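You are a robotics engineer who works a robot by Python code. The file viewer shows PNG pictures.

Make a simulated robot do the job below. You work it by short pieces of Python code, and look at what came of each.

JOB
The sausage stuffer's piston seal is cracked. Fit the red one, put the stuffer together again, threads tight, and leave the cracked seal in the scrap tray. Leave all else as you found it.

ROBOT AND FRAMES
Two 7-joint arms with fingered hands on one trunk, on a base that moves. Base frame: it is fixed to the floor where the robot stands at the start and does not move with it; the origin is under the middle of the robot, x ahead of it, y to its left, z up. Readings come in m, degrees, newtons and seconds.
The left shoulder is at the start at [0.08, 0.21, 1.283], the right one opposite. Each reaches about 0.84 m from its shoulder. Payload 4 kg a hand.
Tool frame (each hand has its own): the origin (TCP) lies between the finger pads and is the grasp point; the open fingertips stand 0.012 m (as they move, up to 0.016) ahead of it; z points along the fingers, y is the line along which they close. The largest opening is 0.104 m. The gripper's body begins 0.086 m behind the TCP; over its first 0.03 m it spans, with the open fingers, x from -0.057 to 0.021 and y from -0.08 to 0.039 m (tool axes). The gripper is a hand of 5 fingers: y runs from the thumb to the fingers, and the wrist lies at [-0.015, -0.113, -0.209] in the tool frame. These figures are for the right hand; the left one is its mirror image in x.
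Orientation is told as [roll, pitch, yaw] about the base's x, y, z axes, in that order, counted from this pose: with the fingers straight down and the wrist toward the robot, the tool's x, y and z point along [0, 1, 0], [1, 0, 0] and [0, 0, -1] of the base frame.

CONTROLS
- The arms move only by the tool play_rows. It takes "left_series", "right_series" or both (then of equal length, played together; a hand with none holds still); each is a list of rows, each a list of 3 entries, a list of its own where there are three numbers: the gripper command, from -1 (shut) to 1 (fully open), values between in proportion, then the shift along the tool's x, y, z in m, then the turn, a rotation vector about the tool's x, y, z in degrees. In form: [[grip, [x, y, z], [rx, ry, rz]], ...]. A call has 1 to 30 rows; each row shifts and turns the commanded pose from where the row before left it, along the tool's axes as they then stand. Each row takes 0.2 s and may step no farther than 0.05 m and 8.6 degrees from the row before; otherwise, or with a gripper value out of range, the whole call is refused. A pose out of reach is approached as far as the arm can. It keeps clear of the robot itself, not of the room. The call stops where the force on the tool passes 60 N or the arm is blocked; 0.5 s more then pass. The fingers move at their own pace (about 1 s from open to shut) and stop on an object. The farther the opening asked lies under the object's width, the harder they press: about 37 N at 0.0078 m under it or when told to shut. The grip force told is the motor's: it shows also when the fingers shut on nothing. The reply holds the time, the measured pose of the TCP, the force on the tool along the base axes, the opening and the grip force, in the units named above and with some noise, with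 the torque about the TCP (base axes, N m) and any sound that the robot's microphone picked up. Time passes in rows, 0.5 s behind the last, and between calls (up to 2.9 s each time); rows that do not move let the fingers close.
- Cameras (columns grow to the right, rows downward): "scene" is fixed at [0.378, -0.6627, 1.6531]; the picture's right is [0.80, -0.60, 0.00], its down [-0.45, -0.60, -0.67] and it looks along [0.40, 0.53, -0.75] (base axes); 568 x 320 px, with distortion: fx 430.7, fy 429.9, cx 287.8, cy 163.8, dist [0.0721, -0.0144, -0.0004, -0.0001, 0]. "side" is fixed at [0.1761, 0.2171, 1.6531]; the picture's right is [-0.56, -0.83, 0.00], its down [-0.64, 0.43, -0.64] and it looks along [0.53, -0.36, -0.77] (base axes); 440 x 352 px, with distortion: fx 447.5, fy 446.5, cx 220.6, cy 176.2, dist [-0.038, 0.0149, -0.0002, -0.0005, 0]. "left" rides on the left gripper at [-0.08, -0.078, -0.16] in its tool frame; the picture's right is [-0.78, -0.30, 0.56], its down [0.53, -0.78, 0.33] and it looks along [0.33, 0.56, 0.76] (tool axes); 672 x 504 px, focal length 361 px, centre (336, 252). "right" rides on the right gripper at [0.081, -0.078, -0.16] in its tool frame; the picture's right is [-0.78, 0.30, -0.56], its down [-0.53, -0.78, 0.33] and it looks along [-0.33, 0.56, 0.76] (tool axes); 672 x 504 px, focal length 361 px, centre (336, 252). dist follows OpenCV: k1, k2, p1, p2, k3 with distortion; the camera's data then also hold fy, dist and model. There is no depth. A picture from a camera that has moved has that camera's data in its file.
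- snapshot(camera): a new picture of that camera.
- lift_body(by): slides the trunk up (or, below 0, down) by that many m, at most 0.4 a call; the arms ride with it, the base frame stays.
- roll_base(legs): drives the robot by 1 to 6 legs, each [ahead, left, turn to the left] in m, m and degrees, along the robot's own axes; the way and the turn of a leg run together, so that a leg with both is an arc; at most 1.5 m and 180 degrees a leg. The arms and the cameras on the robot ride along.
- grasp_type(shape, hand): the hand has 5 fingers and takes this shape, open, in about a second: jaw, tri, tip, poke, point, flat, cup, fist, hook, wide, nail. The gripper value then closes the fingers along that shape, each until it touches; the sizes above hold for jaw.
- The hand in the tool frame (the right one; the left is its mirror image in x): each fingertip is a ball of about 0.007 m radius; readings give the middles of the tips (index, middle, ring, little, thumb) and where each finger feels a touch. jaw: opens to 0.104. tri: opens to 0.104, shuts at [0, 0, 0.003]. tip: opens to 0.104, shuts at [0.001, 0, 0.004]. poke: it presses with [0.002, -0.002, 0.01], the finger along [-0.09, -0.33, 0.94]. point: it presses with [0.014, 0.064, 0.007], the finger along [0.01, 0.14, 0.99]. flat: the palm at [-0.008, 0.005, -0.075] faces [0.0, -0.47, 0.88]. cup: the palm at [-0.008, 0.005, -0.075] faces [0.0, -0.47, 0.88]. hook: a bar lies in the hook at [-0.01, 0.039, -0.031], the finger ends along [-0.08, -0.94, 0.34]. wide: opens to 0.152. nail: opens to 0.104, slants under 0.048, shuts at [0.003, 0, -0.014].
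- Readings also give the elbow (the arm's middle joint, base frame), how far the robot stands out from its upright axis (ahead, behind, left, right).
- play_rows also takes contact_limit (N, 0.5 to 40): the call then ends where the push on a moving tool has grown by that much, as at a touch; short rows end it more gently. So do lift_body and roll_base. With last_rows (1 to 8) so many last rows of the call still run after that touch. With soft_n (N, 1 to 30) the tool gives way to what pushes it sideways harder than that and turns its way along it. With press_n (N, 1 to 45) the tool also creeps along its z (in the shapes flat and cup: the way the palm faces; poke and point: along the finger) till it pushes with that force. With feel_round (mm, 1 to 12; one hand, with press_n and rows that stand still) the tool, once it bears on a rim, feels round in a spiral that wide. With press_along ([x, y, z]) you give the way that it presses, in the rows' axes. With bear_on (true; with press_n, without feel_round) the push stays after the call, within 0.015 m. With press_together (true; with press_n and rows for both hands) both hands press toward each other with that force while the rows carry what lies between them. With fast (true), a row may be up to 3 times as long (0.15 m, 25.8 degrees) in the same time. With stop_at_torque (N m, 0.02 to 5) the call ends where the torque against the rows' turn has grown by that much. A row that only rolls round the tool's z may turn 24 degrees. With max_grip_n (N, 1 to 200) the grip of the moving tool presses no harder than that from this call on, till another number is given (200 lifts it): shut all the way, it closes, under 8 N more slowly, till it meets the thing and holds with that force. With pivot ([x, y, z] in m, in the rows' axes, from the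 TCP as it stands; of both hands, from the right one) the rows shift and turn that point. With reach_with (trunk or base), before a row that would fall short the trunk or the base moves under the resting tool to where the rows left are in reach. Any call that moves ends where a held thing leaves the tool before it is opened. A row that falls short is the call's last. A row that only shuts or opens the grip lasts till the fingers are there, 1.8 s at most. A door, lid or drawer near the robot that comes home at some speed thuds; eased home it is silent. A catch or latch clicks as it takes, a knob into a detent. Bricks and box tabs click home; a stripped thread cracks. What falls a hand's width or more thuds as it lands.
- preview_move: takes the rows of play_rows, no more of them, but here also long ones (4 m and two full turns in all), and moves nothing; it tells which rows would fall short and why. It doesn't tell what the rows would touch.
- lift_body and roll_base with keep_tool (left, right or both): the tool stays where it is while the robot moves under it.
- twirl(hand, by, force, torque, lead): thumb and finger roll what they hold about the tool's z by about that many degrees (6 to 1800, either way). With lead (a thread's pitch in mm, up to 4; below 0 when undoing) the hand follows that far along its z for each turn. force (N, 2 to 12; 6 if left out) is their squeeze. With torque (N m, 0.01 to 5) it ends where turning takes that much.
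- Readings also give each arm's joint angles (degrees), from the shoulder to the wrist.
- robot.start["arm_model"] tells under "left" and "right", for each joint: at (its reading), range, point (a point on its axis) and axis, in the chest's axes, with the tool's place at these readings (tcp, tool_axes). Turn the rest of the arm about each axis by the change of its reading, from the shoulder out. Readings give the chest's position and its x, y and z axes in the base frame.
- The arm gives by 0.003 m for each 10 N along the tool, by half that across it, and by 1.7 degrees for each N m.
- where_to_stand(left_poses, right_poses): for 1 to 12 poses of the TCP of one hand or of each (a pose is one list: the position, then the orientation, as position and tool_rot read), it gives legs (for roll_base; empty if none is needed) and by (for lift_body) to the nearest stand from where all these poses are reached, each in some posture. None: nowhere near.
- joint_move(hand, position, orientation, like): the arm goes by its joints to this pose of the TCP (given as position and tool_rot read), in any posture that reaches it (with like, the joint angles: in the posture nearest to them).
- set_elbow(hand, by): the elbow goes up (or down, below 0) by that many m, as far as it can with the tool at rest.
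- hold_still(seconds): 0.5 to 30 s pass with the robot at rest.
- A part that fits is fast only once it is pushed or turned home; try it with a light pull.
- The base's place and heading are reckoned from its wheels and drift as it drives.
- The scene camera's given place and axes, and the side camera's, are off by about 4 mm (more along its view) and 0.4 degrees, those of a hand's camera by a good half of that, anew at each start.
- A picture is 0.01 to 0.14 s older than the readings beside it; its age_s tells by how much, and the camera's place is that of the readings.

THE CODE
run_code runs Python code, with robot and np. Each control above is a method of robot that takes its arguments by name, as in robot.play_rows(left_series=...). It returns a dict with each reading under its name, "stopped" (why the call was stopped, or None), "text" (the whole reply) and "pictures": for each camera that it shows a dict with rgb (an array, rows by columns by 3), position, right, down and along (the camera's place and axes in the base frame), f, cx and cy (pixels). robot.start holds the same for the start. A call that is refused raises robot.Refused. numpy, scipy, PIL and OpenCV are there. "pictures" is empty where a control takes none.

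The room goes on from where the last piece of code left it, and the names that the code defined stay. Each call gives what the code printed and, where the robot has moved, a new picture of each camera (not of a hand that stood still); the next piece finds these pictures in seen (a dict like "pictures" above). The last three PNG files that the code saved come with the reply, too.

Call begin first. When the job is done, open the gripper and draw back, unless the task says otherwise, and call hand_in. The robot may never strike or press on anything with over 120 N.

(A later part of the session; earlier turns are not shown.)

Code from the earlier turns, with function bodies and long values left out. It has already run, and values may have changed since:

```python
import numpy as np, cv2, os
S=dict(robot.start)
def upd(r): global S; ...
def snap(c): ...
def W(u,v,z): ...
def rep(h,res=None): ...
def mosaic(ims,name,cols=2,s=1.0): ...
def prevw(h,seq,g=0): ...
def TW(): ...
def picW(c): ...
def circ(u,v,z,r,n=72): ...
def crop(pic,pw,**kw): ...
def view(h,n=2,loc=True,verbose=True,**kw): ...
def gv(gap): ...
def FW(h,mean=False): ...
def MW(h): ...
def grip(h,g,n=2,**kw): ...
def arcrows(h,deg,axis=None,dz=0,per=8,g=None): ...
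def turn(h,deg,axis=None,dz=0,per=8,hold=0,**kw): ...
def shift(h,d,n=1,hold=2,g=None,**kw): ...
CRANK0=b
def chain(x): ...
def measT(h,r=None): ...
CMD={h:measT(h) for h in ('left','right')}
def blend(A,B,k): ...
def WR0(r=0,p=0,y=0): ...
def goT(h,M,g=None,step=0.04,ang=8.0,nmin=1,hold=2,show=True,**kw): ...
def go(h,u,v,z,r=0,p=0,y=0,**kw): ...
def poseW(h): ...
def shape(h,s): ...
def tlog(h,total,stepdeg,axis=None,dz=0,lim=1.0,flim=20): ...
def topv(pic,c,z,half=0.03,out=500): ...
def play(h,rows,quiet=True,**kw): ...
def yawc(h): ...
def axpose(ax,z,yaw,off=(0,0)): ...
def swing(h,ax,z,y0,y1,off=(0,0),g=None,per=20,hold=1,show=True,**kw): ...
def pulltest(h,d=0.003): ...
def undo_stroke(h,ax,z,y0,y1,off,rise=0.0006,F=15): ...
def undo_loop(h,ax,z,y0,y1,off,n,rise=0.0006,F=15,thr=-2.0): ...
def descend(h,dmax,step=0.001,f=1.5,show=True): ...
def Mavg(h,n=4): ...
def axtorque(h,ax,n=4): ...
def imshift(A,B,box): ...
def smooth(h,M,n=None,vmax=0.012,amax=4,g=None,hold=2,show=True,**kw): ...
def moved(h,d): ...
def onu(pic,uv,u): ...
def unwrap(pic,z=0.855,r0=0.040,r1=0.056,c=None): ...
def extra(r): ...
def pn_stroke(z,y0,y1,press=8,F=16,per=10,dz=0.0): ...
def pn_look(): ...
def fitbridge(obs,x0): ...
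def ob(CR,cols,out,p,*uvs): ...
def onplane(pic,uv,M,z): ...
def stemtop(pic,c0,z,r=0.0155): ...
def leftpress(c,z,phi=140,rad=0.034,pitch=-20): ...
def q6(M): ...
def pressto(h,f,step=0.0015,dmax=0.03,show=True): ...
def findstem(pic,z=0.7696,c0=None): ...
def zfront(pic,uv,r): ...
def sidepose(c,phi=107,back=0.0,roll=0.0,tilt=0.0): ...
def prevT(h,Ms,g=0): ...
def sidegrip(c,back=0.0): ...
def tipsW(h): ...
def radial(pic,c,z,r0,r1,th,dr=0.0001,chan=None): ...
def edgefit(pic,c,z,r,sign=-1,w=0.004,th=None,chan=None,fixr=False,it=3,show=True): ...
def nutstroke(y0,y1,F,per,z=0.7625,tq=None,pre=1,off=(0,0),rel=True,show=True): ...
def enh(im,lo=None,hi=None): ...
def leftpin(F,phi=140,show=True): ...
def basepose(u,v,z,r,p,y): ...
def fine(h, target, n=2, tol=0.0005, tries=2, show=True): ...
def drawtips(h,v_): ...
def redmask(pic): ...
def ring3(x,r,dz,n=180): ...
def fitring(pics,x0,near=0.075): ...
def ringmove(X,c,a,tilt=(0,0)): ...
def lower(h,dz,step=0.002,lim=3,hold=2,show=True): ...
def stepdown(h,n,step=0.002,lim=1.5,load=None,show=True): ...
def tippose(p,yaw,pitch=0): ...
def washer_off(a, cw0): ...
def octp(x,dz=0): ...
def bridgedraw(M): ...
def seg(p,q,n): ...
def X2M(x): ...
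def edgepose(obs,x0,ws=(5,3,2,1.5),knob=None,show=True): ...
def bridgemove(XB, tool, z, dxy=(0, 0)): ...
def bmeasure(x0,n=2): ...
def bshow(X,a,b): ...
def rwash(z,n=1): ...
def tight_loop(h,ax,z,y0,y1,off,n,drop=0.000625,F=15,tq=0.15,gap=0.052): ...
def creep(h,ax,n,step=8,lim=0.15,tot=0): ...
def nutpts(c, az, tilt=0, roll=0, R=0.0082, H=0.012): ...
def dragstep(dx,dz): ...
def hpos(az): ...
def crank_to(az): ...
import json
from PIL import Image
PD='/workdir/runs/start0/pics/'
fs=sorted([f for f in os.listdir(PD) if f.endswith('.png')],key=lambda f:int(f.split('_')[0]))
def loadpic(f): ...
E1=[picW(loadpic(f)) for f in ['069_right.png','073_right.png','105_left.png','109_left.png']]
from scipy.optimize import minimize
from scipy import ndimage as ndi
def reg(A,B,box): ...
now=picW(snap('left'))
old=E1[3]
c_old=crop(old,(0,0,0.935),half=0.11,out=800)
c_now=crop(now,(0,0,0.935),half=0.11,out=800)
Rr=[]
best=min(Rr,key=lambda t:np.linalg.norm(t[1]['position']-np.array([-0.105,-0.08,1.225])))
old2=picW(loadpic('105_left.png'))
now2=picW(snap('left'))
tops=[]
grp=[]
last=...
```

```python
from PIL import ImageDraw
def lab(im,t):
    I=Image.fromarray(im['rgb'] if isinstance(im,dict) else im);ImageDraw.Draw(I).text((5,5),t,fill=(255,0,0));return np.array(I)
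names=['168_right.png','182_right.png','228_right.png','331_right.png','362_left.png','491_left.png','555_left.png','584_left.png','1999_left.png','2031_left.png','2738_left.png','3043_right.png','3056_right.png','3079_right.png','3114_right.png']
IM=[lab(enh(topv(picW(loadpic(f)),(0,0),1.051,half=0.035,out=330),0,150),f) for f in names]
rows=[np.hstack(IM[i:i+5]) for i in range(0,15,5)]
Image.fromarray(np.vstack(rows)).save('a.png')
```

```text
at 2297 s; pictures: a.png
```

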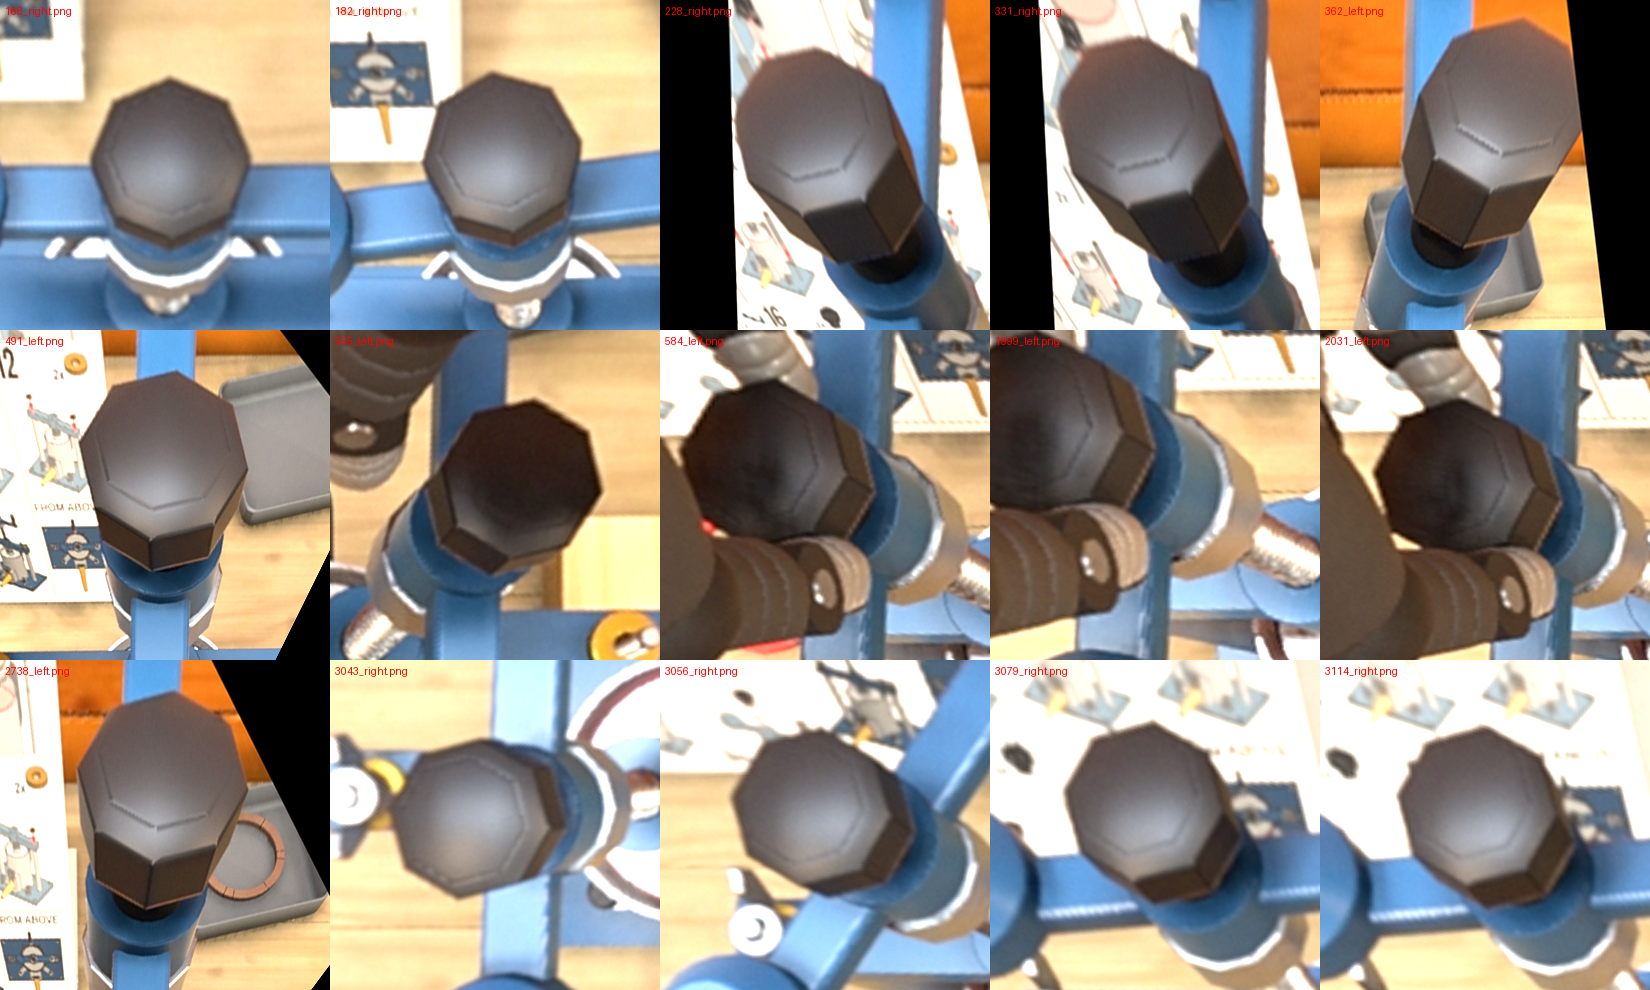

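```python
nm=[f for f in fs if 'right' in f and 165<int(f.split('_')[0])<230]
print(nm)
sel=[];lastp=None
for f in nm:
    x=picW(loadpic(f))
    if lastp is None or np.linalg.norm(x['position']-lastp)>0.004: sel.append((f,x));lastp=x['position']
print([(f,np.round(x['position'],2).tolist()) for f,x in sel])
IM=[lab(enh(topv(x,(0,0),1.051,half=0.045,out=400),0,170),f) for f,x in sel[:12]]
while len(IM)%4: IM.append(IM[0]*0)
Image.fromarray(np.vstack([np.hstack(IM[i:i+4]) for i in range(0,len(IM),4)])).save('a.png')
```

```text
['168_right.png', '169_right.png', '171_right.png', '172_right.png', '173_right.png', '182_right.png', '184_right.png', '185_right.png', '188_right.png', '189_right.png', '190_right.png', '193_right.png', '194_right.png', '195_right.png', '197_right.png', '198_right.png', '200_right.png', '201_right.png', '202_right.png', '215_right.png', '216_right.png', '217_right.png', '219_right.png', '220_right.png', '221_right.png', '228_right.png', '229_right.png']
[('168_right.png', [-0.08, 0.0, 1.28]), ('171_right.png', [-0.08, 0.0, 1.23]), ('182_right.png', [-0.07, -0.01, 1.23]), ('184_right.png', [-0.01, -0.08, 1.23]), ('188_right.png', [-0.01, -0.08, 1.28]), ('193_right.png', [-0.08, -0.01, 1.13]), ('197_right.png', [-0.08, -0.01, 1.1]), ('215_right.png', [-0.11, -0.09, 1.1]), ('228_right.png', [-0.1, -0.06, 1.13])]
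at 2297 s; pictures: a.png
```

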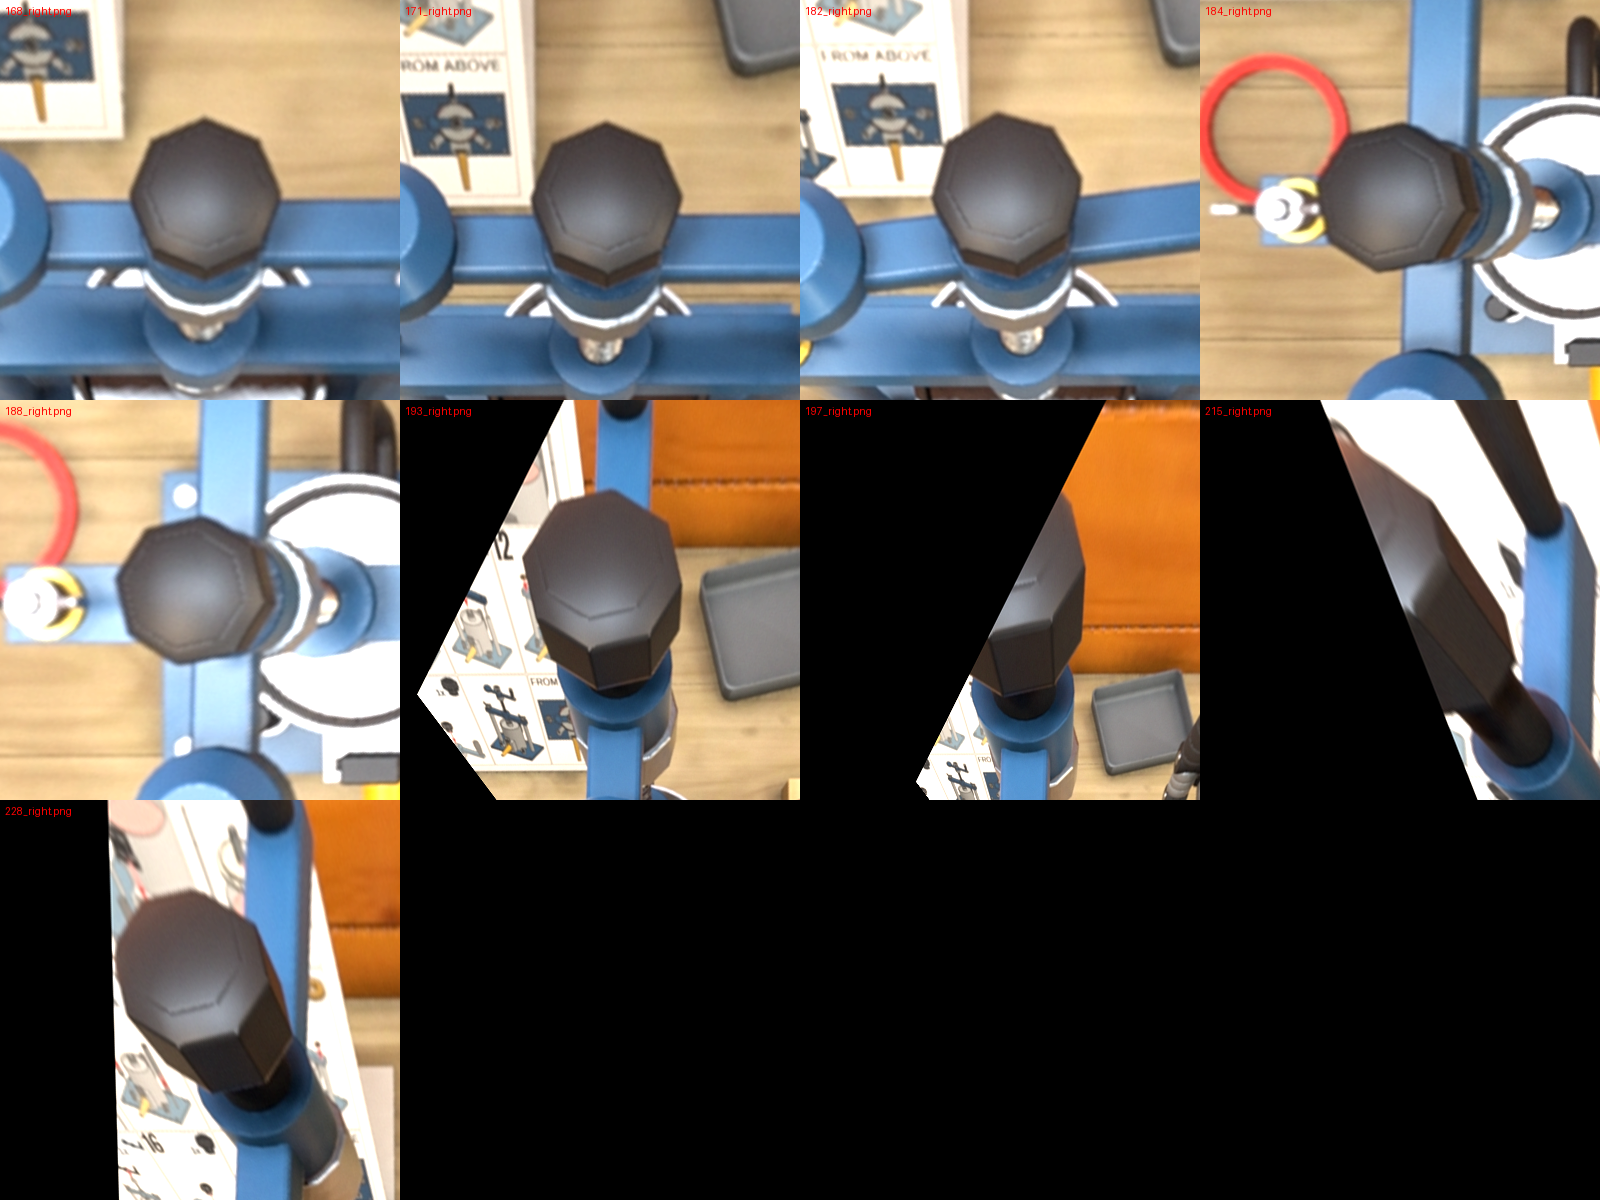

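```python
def knobangle(x,show=False):
    # fit an octagon to the silhouette edges of the knob's upper rim in a top view
    out=500;half=0.03;im=topv(x,(0,0),1.0505,half=half,out=out);im=im['rgb'] if isinstance(im,dict) else im
    g=ndi.gaussian_filter(np.log(im.astype(float).sum(2)+30),1.5);gy,gx=np.gradient(g);best=[]
    t=np.linspace(0.1,0.9,9)
    def score(p):
        cx,cy,R,a=p;s=0
        for k in range(8):
            a0,a1=np.radians(a+45*k),np.radians(a+45*k+45);am=(a0+a1)/2
            X=cx-R*(np.sin(a0)*(1-t)+np.sin(a1)*t);Y=cy-R*(np.cos(a0)*(1-t)+np.cos(a1)*t)
            v=ndi.map_coordinates(gx,[Y,X],order=1)*-np.sin(am)+ndi.map_coordinates(gy,[Y,X],order=1)*-np.cos(am)
            s+=np.sqrt(np.abs(v)).mean()
        return -s
    for a in range(-20,25,8):
        for dx in (-20,0,20):
            for dy in (-20,0,20):
                r=minimize(score,[250+dx,250+dy,142,a],method='Nelder-Mead',options=dict(initial_simplex=np.array([250+dx,250+dy,142,a])+np.vstack([np.zeros(4),np.diag([8,8,3,4])]),maxfev=250))
                if 132<r.x[2]<152: best.append((r.fun,r.x))
    p=min(best,key=lambda b:b[0])[1];I=Image.fromarray(im.copy());d=ImageDraw.Draw(I)
    for k in range(8):
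        a0=np.radians(p[3]+45*k);X,Y=p[0]-p[2]*np.sin(a0),p[1]-p[2]*np.cos(a0);d.ellipse([X-3,Y-3,X+3,Y+3],fill=(0,255,0))
    return (p[3]+22.5)%45-22.5,np.array(I)
IM=[]
for f in ['171_right.png','182_right.png','184_right.png','3043_right.png','3056_right.png','3066_right.png','3079_right.png','3140_right.png']:
    an,im=knobangle(picW(loadpic(f)));print(f,round(an,1));IM.append(lab(cv2.resize(im,(400,400)),f))
Image.fromarray(np.vstack([np.hstack(IM[i:i+4]) for i in range(0,8,4)])).save('a.png')
```

```text
171_right.png 1.2
182_right.png 7.5
184_right.png -10.3
3043_right.png -7.1
3056_right.png -8.2
3066_right.png -8.1
3079_right.png -7.5
3140_right.png -21.2
at 2297 s; pictures: a.png
```

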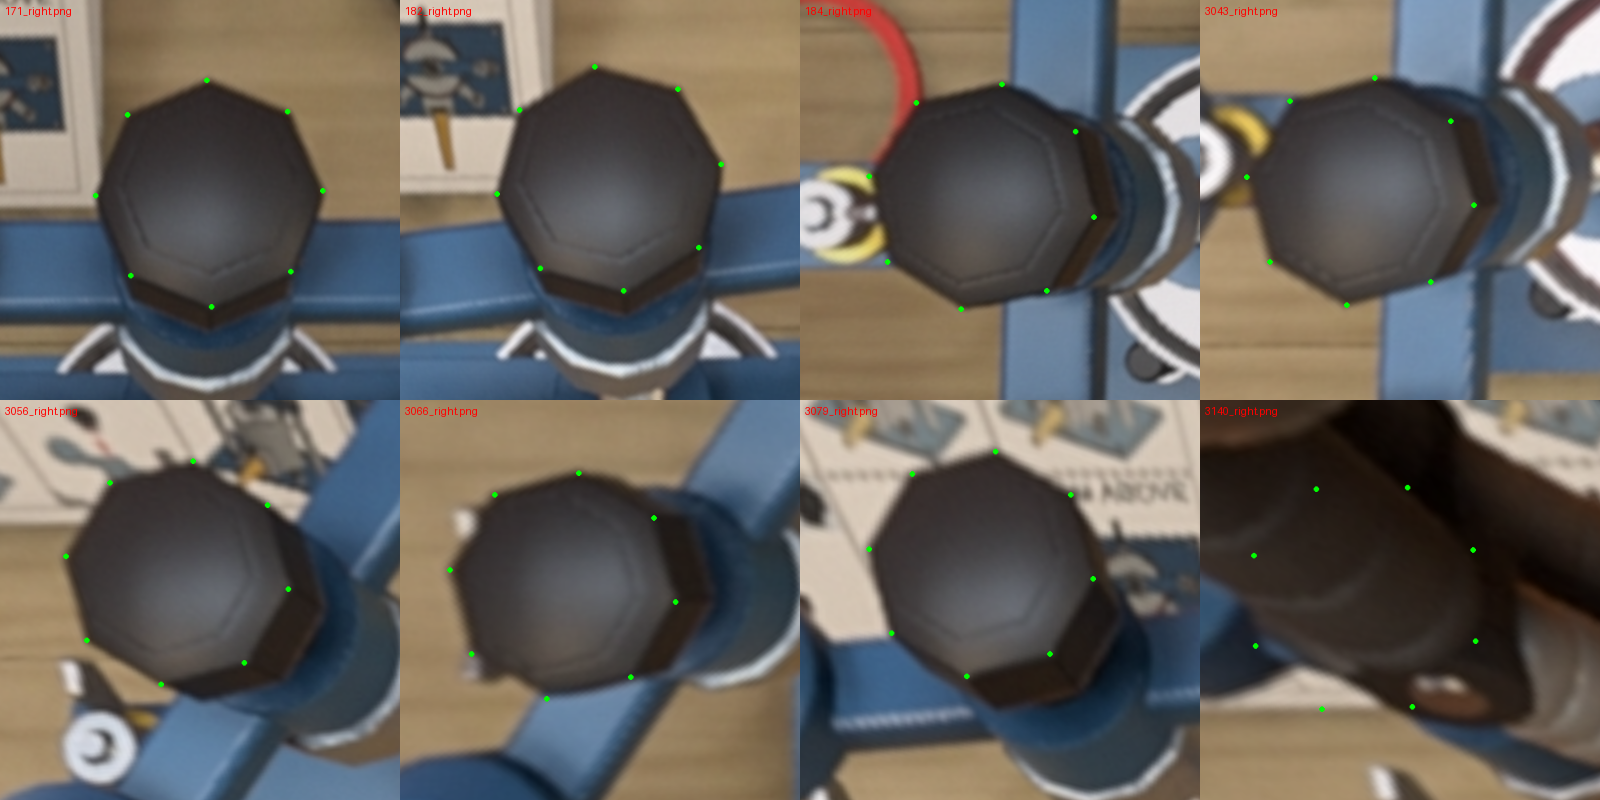

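```python
go('left',-0.13,0.16,0.97,0,-20,-25,show=False)
r=upd(robot.lift_body(by=0.11));CMD['left']=measT('left');CMD['right']=measT('right');rep('left');rep('right')
print(S['left_joint angles'],S['left_elbow'])
prevw('left',[(-0.06,0.10,1.12,0,-10,-20),(0,0,1.11,0,0,-15),(0,0,1.05,0,0,-15),(0,0,1.05,0,0,-70),(0,0,1.05,0,0,-125),(0,0,1.05,0,0,-150)])
x=now2
mosaic([crop(x,(0,0,1.035),half=0.05,out=600,draw=[circ(0,0,z_,0.0172) for z_ in (1.04,1.05)])],'a.png',1)
```

```text
left t 2300.0 W [-0.1305  0.1604  1.079 ] rpy [ -0.2 -19.9 -24.8] F [ 0.4  0.1 -0.6] M [-0.01  0.    0.  ] gap 0.0509 gf 0.1 stop None
right t 2300.0 W [ 0.0001 -0.2232  1.1499] rpy [-0.2 -9.7 85.1] F [ 0.3 -0.1 -0.1] M [-0.02  0.04  0.02] gap 0.0493 gf 0.1 stop None
[21.7, -27.4, -13.0, 132.9, 29.2, -60.3, -41.4] [0.1311, -0.1491, 1.1344]
[1, 2, 3, 4, 5, 6] every row is in reach
left fingertips at the last pose, as now bent (base frame): [[0.692, -0.234, 1.047], [0.703, -0.246, 1.047], [0.744, -0.232, 1.106], [0.752, -0.24, 1.113], [0.747, -0.195, 1.048]]
at 2300 s; pictures: scene, right, left, side, a.png
```

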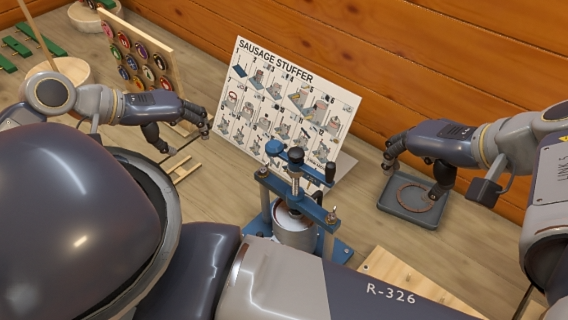

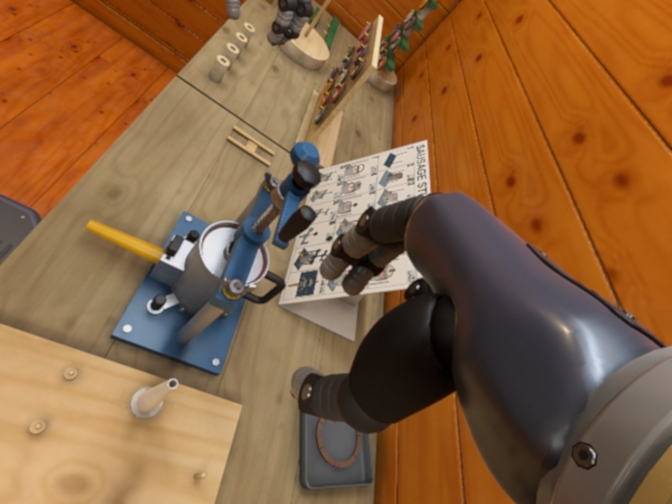

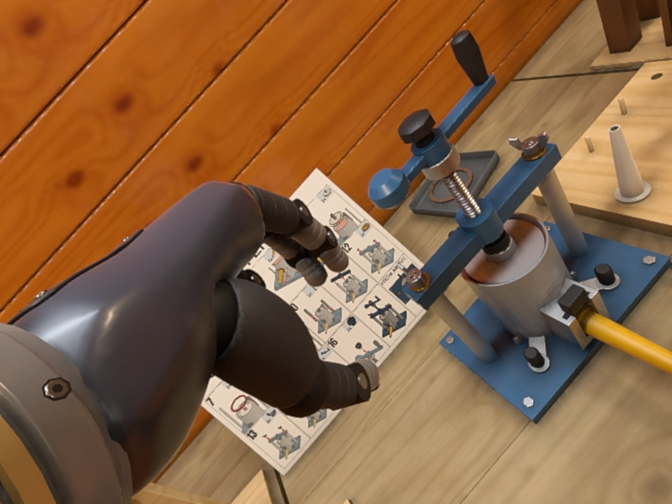

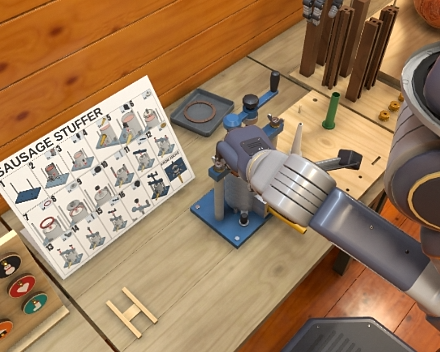

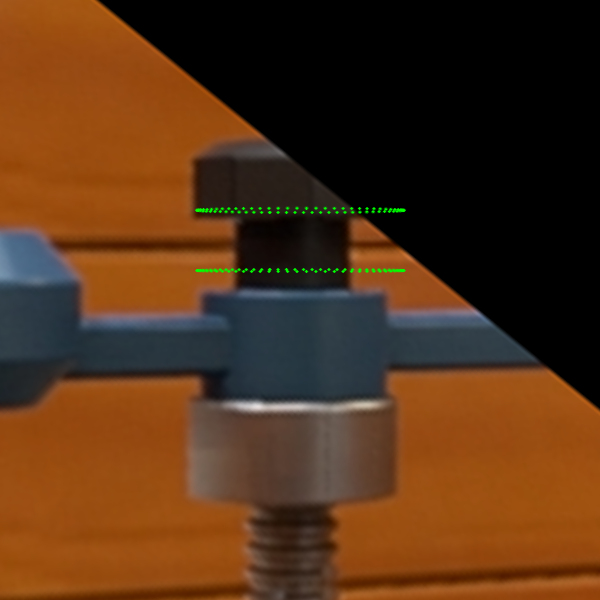

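```python
h='left'
play(h,[[gv(0.056),[0,0,0],[0,0,0]]]*2)
go(h,-0.06,0.10,1.12,0,-10,-20,hold=0,show=False);go(h,0,0,1.11,0,0,-15)
go(h,0,0,1.075,0,0,-15,step=0.012)
a=view(h,n=3);an,im=knobangle(a);print('knob',an)
KN0=a
mosaic([topv(a,(0,0),1.0585,half=0.04,out=500),im,topv(a,(0,0),1.033,half=0.1,out=500)],'a.png',3)
```

```text
left t 2303.8 W [0.0009 0.0004 1.1114] rpy [  0.   -0.2 -15.3] F [ 0.6  0.4 -0.4] M [ 0.01 -0.02 -0.02] gap 0.0551 gf 0.1 stop None
left t 2304.9 W [-0.0004 -0.0005  1.0764] rpy [  0.   -0.2 -15.3] F [ 0.2 -0.9  0.3] M [ 0.01  0.02 -0.02] gap 0.0551 gf 0.1 stop None
  loc left n 8 tool W [-0.     -0.0012  1.0761] rpy [ -0.09  -0.14 -15.28] corr mm [ 0.  -0.2 -0.1]
knob -6.7807136129413585
at 2305 s; pictures: scene, left, side, a.png
```

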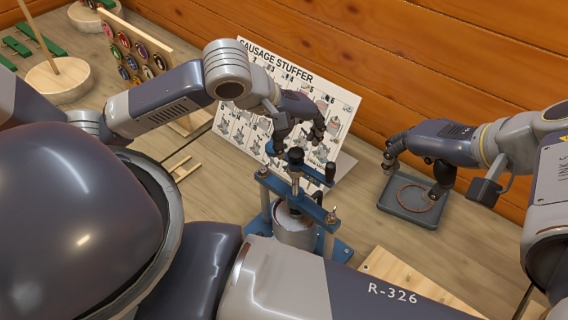

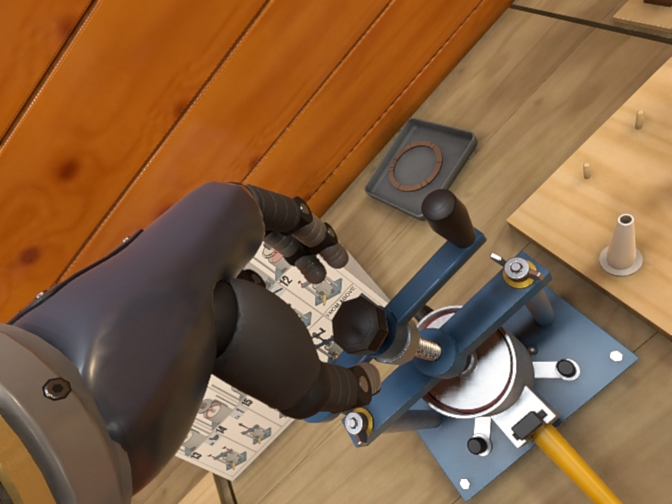

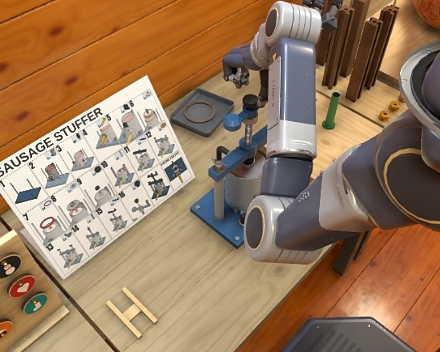

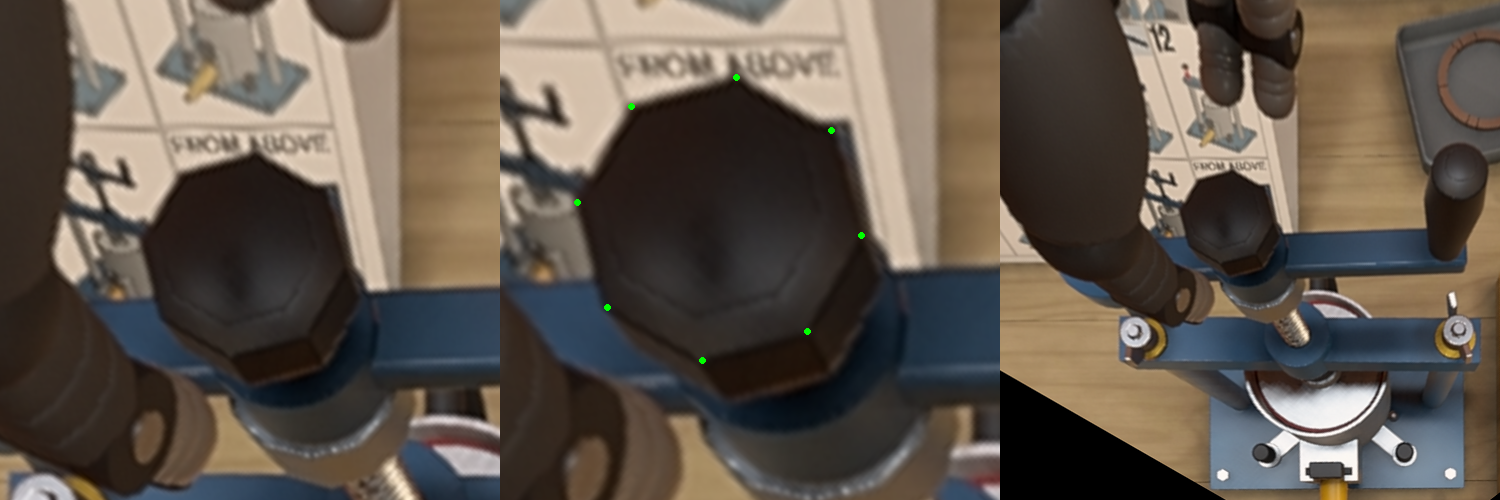

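```python
KA=(-0.0006,0.0004)
M=axpose(KA,1.0572,-29,(0,0));goT(h,M,step=0.008);a=fine(h,M[:3,3],tries=1,tol=0.0008)
grip(h,-1,3,max_grip_n=18)
print('axT0',axtorque(h,KA))
IM=[]
def knobshot():
    a=view(h,verbose=False);return [topv(a,(0,0),1.0585,half=0.035,out=380),topv(a,(0,0),1.033,half=0.1,out=380)]
IM+=knobshot()
for k in range(3):
    st=creep(h,KA,2,6,0.2,12*k);IM+=knobshot()
    if st: break
mosaic(IM[::2]+IM[1::2],'a.png',len(IM)//2)
```

```text
left t 2306.0 W [-0.0006 -0.0003  1.0584] rpy [  0.4   0.3 -29.1] F [-0.2  0.1 -0.5] M [-0.01  0.    0.02] gap 0.0551 gf 0.1 stop None
  fine err mm [ 0.1  0.7 -1.1] rpy [  0.22   0.25 -29.2 ]
  fine err mm [-0.1  0.   0.4] rpy [  0.25   0.17 -29.09]
left t 2308.6 W [-0.0008  0.0013  1.0571] rpy [  0.3   0.3 -29. ] F [-1.1  0.1 -0.1] M [-0.01 -0.01 -0.04] gap 0.0251 gf 13.1 stop None
axT0 (np.float64(0.010909551315746061), array([-0.8807,  0.1131, -0.0475]))
6 yaw -34.9 T 0.045 F [-2.4  1.3  0.2] gap 0.0236 gf 18.3  
12 yaw -40.9 T 0.038 F [-2.6  1.8 -0.1] gap 0.0235 gf 17.6  
18 yaw -47.1 T 0.053 F [-3.3  0.7 -0. ] gap 0.0234 gf 17.8  
24 yaw -53.0 T 0.032 F [-2.7  0.9 -0. ] gap 0.0233 gf 17.9  
30 yaw -59.1 T 0.038 F [-3.8  0.6 -0.1] gap 0.0239 gf 18.0  
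36 yaw -64.6 T 0.036 F [-3.3  1.5 -0.3] gap 0.0238 gf 18.2
at 2324 s; pictures: scene, left, side, a.png
```

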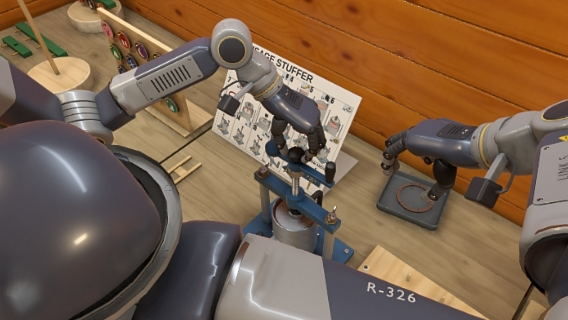

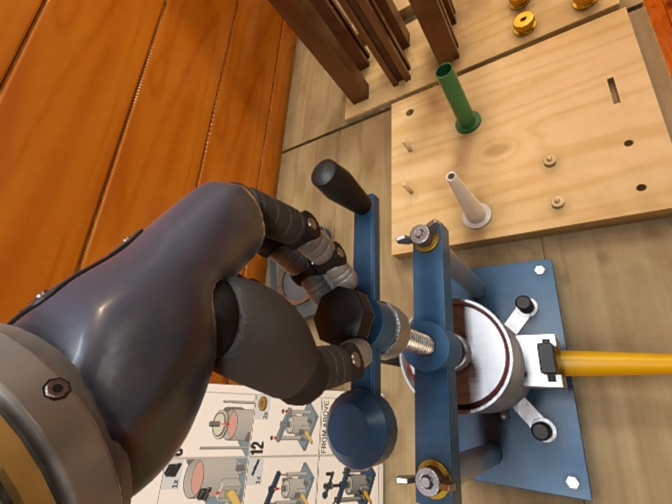

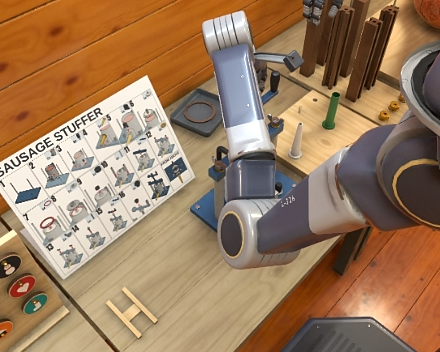

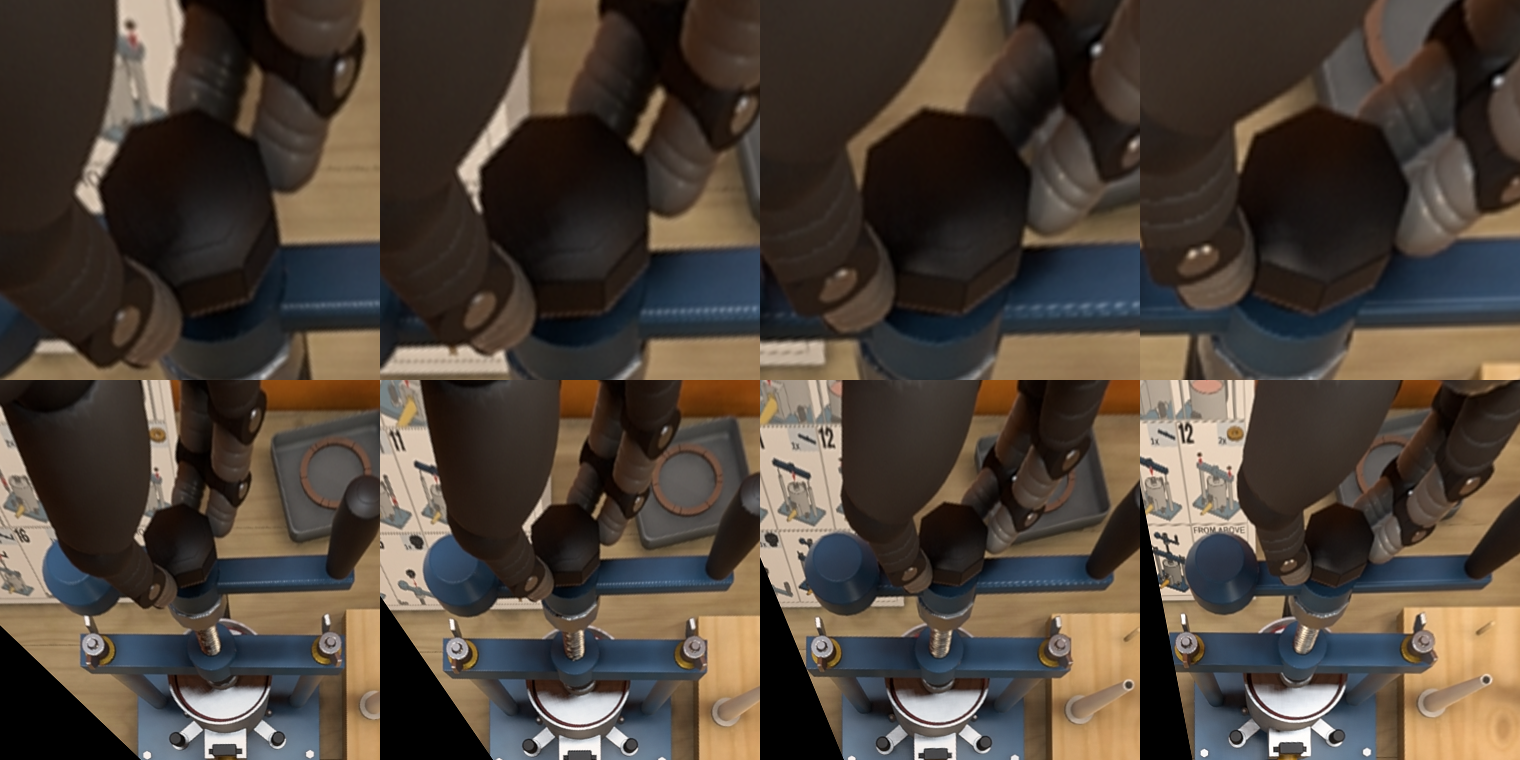

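```python
shift(h,[-0.0012,0.0005,0],1,2);KA=(-0.0012,0.0006)
IM=[]
for k in range(4):
    st=creep(h,KA,3,6,0.2,36+18*k);IM+=knobshot()
    if st: break
mosaic(IM[::2]+IM[1::2],'a.png',len(IM)//2)
```

```text
left t 2324.9 W [-0.0006  0.0005  1.0559] rpy [  0.2   0.1 -64.6] F [-1.4  0.4  0.5] M [ 0.01 -0.02  0.06] gap 0.0238 gf 18.5 stop None
42 yaw -70.8 T 0.09 F [-1.2  0.7  1.3] gap 0.0246 gf 17.7  
48 yaw -76.6 T 0.074 F [-1.3  1.6 -0. ] gap 0.0247 gf 18.3  
54 yaw -82.6 T 0.088 F [ 0.5  1.5 -0. ] gap 0.025 gf 18.1  
60 yaw -88.8 T 0.098 F [ 0.5  2.5 -0.1] gap 0.0248 gf 17.9  
66 yaw -94.6 T 0.134 F [-1.   1.6 -0.1] gap 0.0248 gf 17.7  
72 yaw -100.7 T 0.158 F [-1.3  1.8 -0.2] gap 0.0245 gf 17.9  
78 yaw -106.5 T 0.158 F [-0.9  2.8 -0.2] gap 0.0245 gf 18.0  
84 yaw -112.6 T 0.182 F [-1.4  2.9  0.2] gap 0.0245 gf 18.6  
90 yaw -118.4 T 0.232 F [-1.6  2.6  0.1] gap 0.0244 gf 18.4
at 2346 s; pictures: scene, left, side, a.png
```

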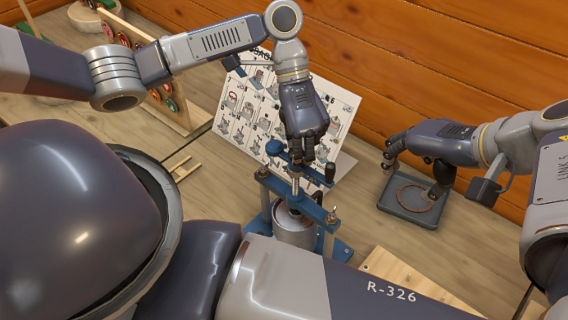

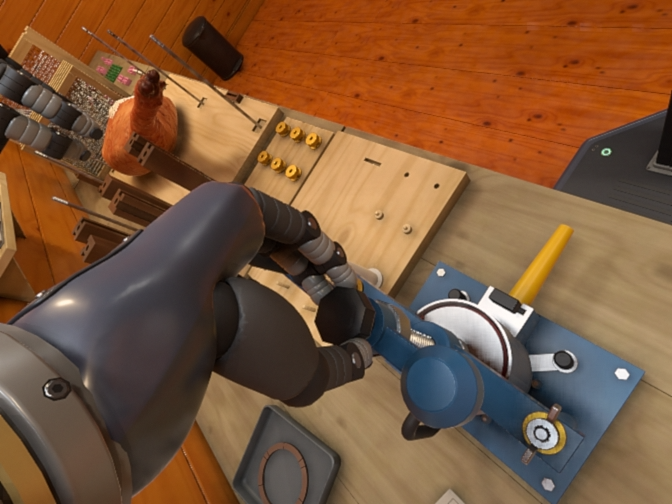

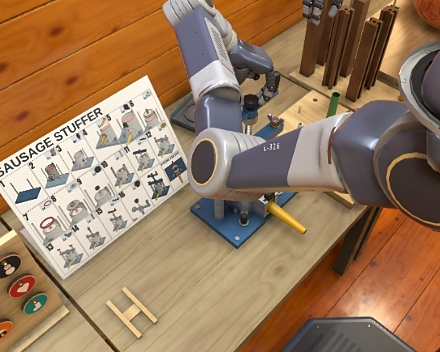

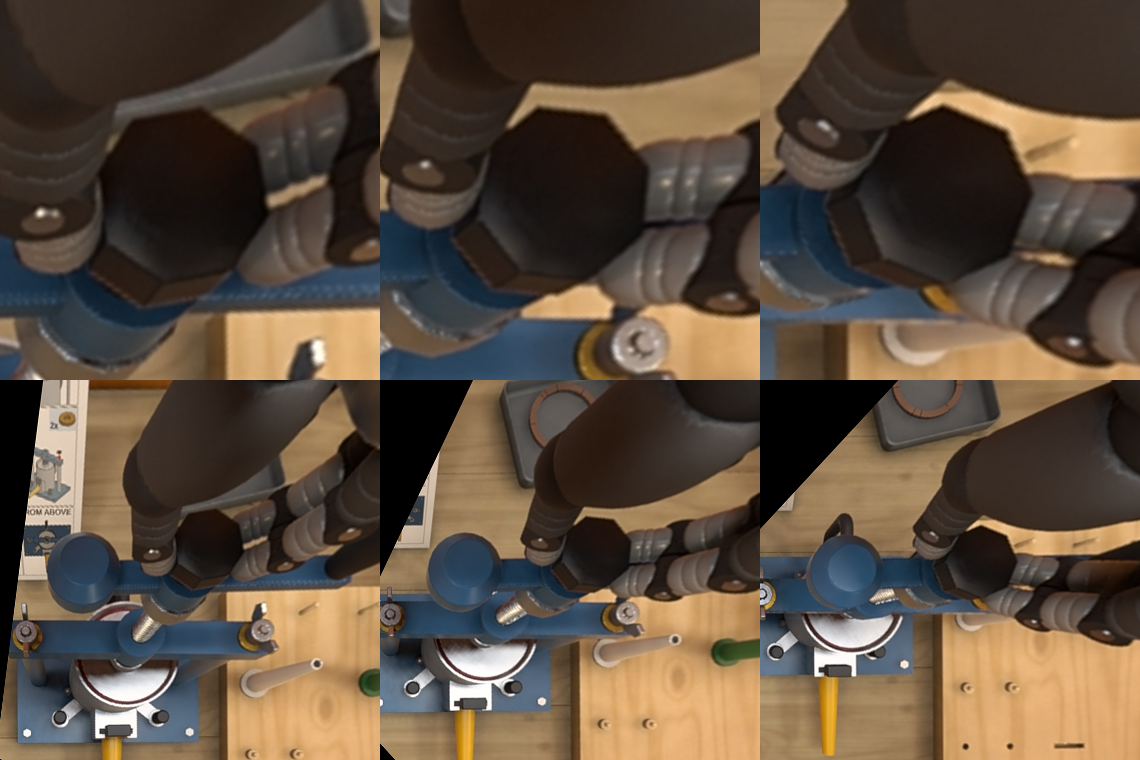

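```python
IM=[]
for k in range(3):
    st=creep(h,KA,2,5,0.34,90+10*k);IM+=knobshot()
    if st: break
mosaic(IM[::2]+IM[1::2],'a.png',len(IM)//2)
```

```text
95 yaw -123.5 T 0.265 F [-2.4  2.2  0.1] gap 0.0244 gf 17.9  
100 yaw -128.2 T 0.262 F [-2.5  2.   0. ] gap 0.0245 gf 17.8  
105 yaw -133.4 T 0.296 F [-1.5  3.  -0.1] gap 0.0245 gf 17.9  
110 yaw -138.4 T 0.312 F [-1.6  2.8 -0.1] gap 0.0245 gf 18.0  
115 yaw -143.2 T 0.337 F [-1.8  3.6 -0. ] gap 0.0247 gf 18.6  
120 yaw -148.3 T 0.335 F [-2.1  3.2 -0.2] gap 0.0248 gf 17.8
at 2359 s; pictures: scene, left, side, a.png
```

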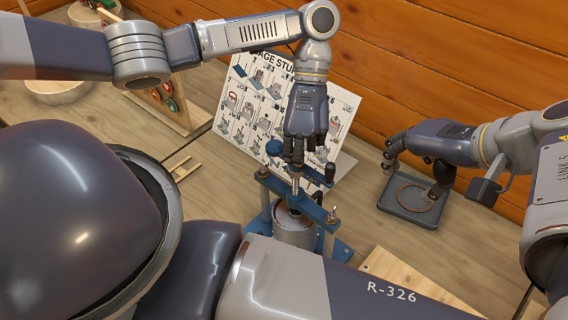

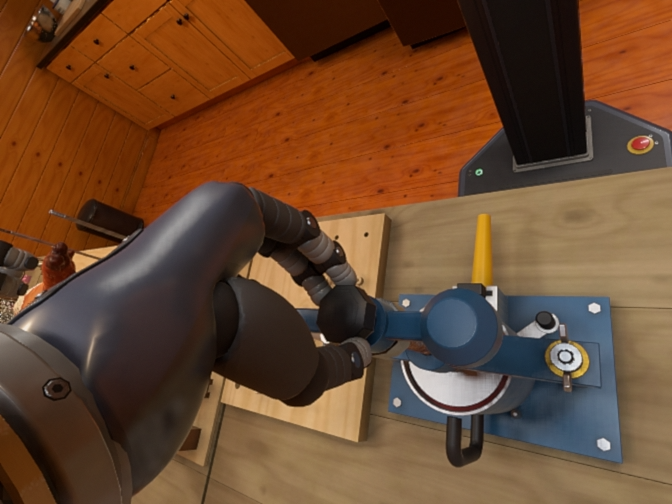

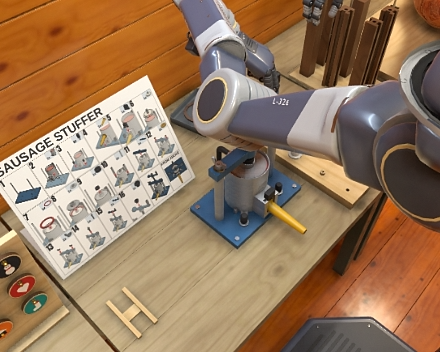

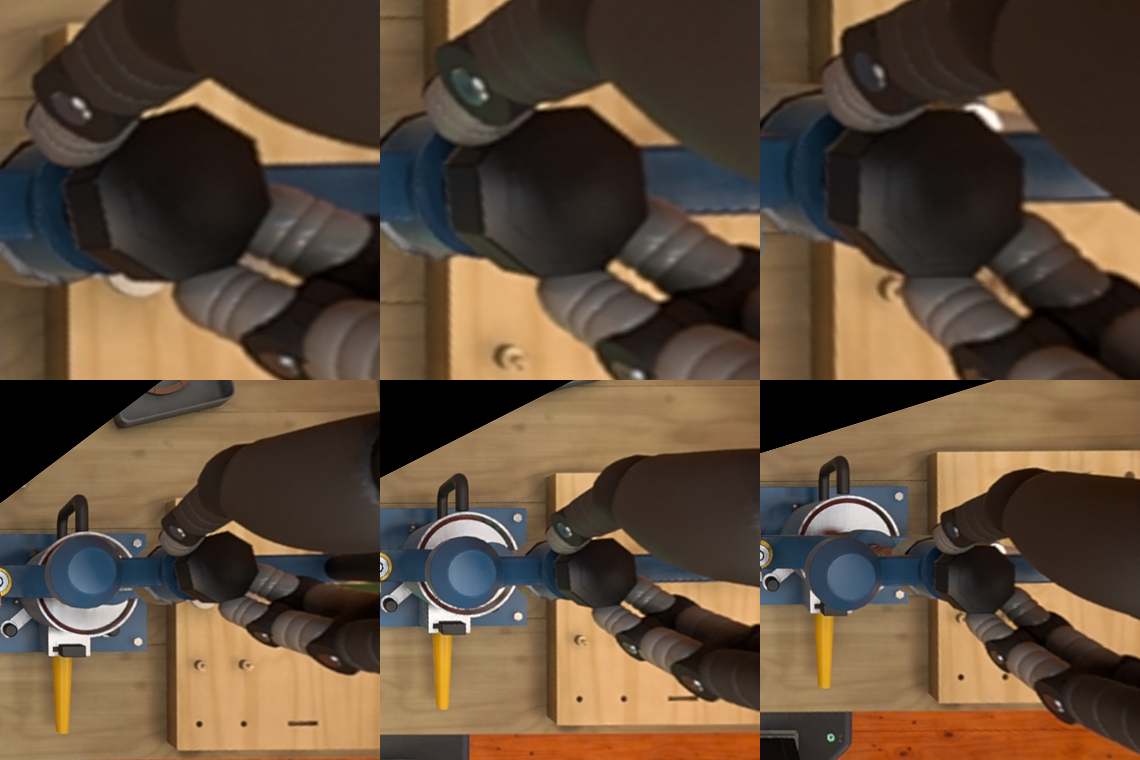

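```python
play(h,arcrows(h,3,KA,0,3))
play(h,[[gv(0.056),[0,0,0],[0,0,0]]]*2)
shift(h,[0,0,0.055],4,1)
swing(h,(0,0),CMD[h][2,3],yawc(h),-15,(0,0),per=15)
go(h,0,0,1.085,0,0,-15,step=0.012,show=False)
a=view(h,n=3);an,im=knobangle(a);print('knob',an)
mosaic([topv(KN0,(0,0),1.02,half=0.04,out=500),topv(a,(0,0),1.02,half=0.04,out=500),topv(a,(0,0),1.033,half=0.1,out=500)],'a.png',3)
```

```text
left t 2363.3 W [0.0007 0.0011 1.1095] rpy [   0.4   -0.2 -146. ] F [ 0.4 -0.4 -0.6] M [-0.02  0.02  0.  ] gap 0.0559 gf 0.1 stop None
left t 2366.0 W [ 0.0007 -0.0003  1.1115] rpy [  0.    0.  -14.7] F [-0.3  0.2  0.1] M [-0.01  0.    0.01] gap 0.0563 gf 0.0 stop None
  loc left n 9 tool W [-0.0011 -0.0007  1.0843] rpy [ -0.07  -0.25 -14.82] corr mm [ 0.4 -0.1  0.2]
knob -21.81048051904311
at 2367 s; pictures: scene, left, side, a.png
```

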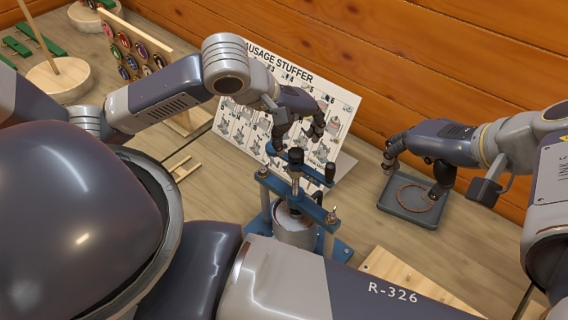

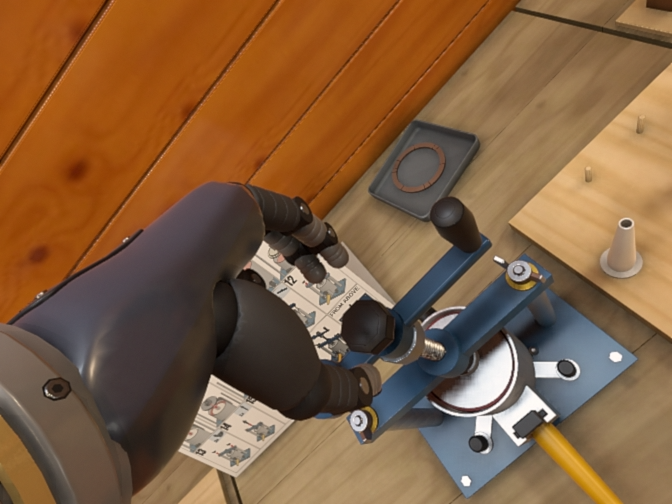

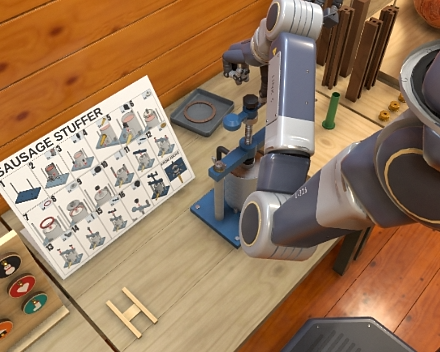

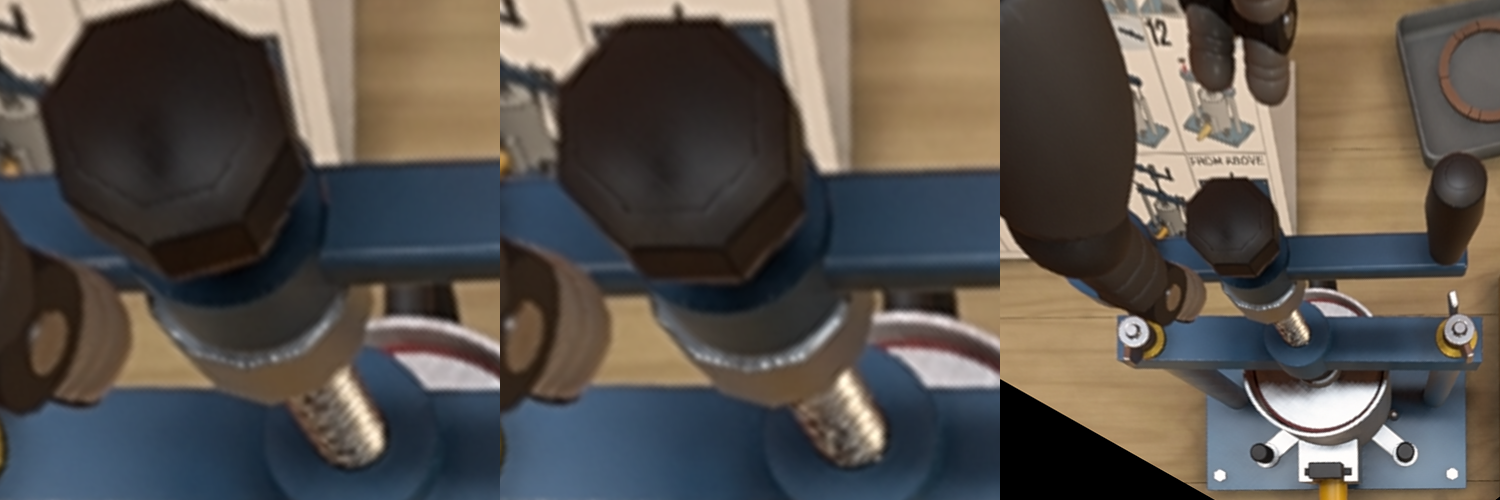

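```python
A_=c_old['rgb'];B_=c_now['rgb']
for nm_,box in [('collar',(320,70,385,160)),('thread',(360,170,425,380)),('hub',(315,390,470,440)),('bridge',(480,425,660,530)),('ball',(105,30,250,100))]:
    print(nm_,(reg(A_,B_,box)*0.275).round(2))
def avgpic(fl):
    x=picW(loadpic(fl[0]));x['rgb']=np.mean([loadpic(f)['rgb'] for f in fl],0).round().astype(np.uint8);return x
IM=[lab(enh(topv(x,(0,0),1.0175,half=0.03,out=520),0,230),t) for t,x in [('start',avgpic(['171_right.png','172_right.png','173_right.png'])),('crank+9',avgpic(['182_right.png'])),('crank+89',avgpic(['184_right.png','185_right.png'])),('3043',avgpic(['3043_right.png'])),('before knob',KN0),('now',a)]]
Image.fromarray(np.vstack([np.hstack(IM[:3]),np.hstack(IM[3:])])).save('a.png')
```

```text
collar [-0.42 -0.14]
thread [-0.42  0.08]
hub [-0.15  0.14]
bridge [1.52 0.14]
ball [-0.33 -0.19]
at 2367 s; pictures: a.png
```

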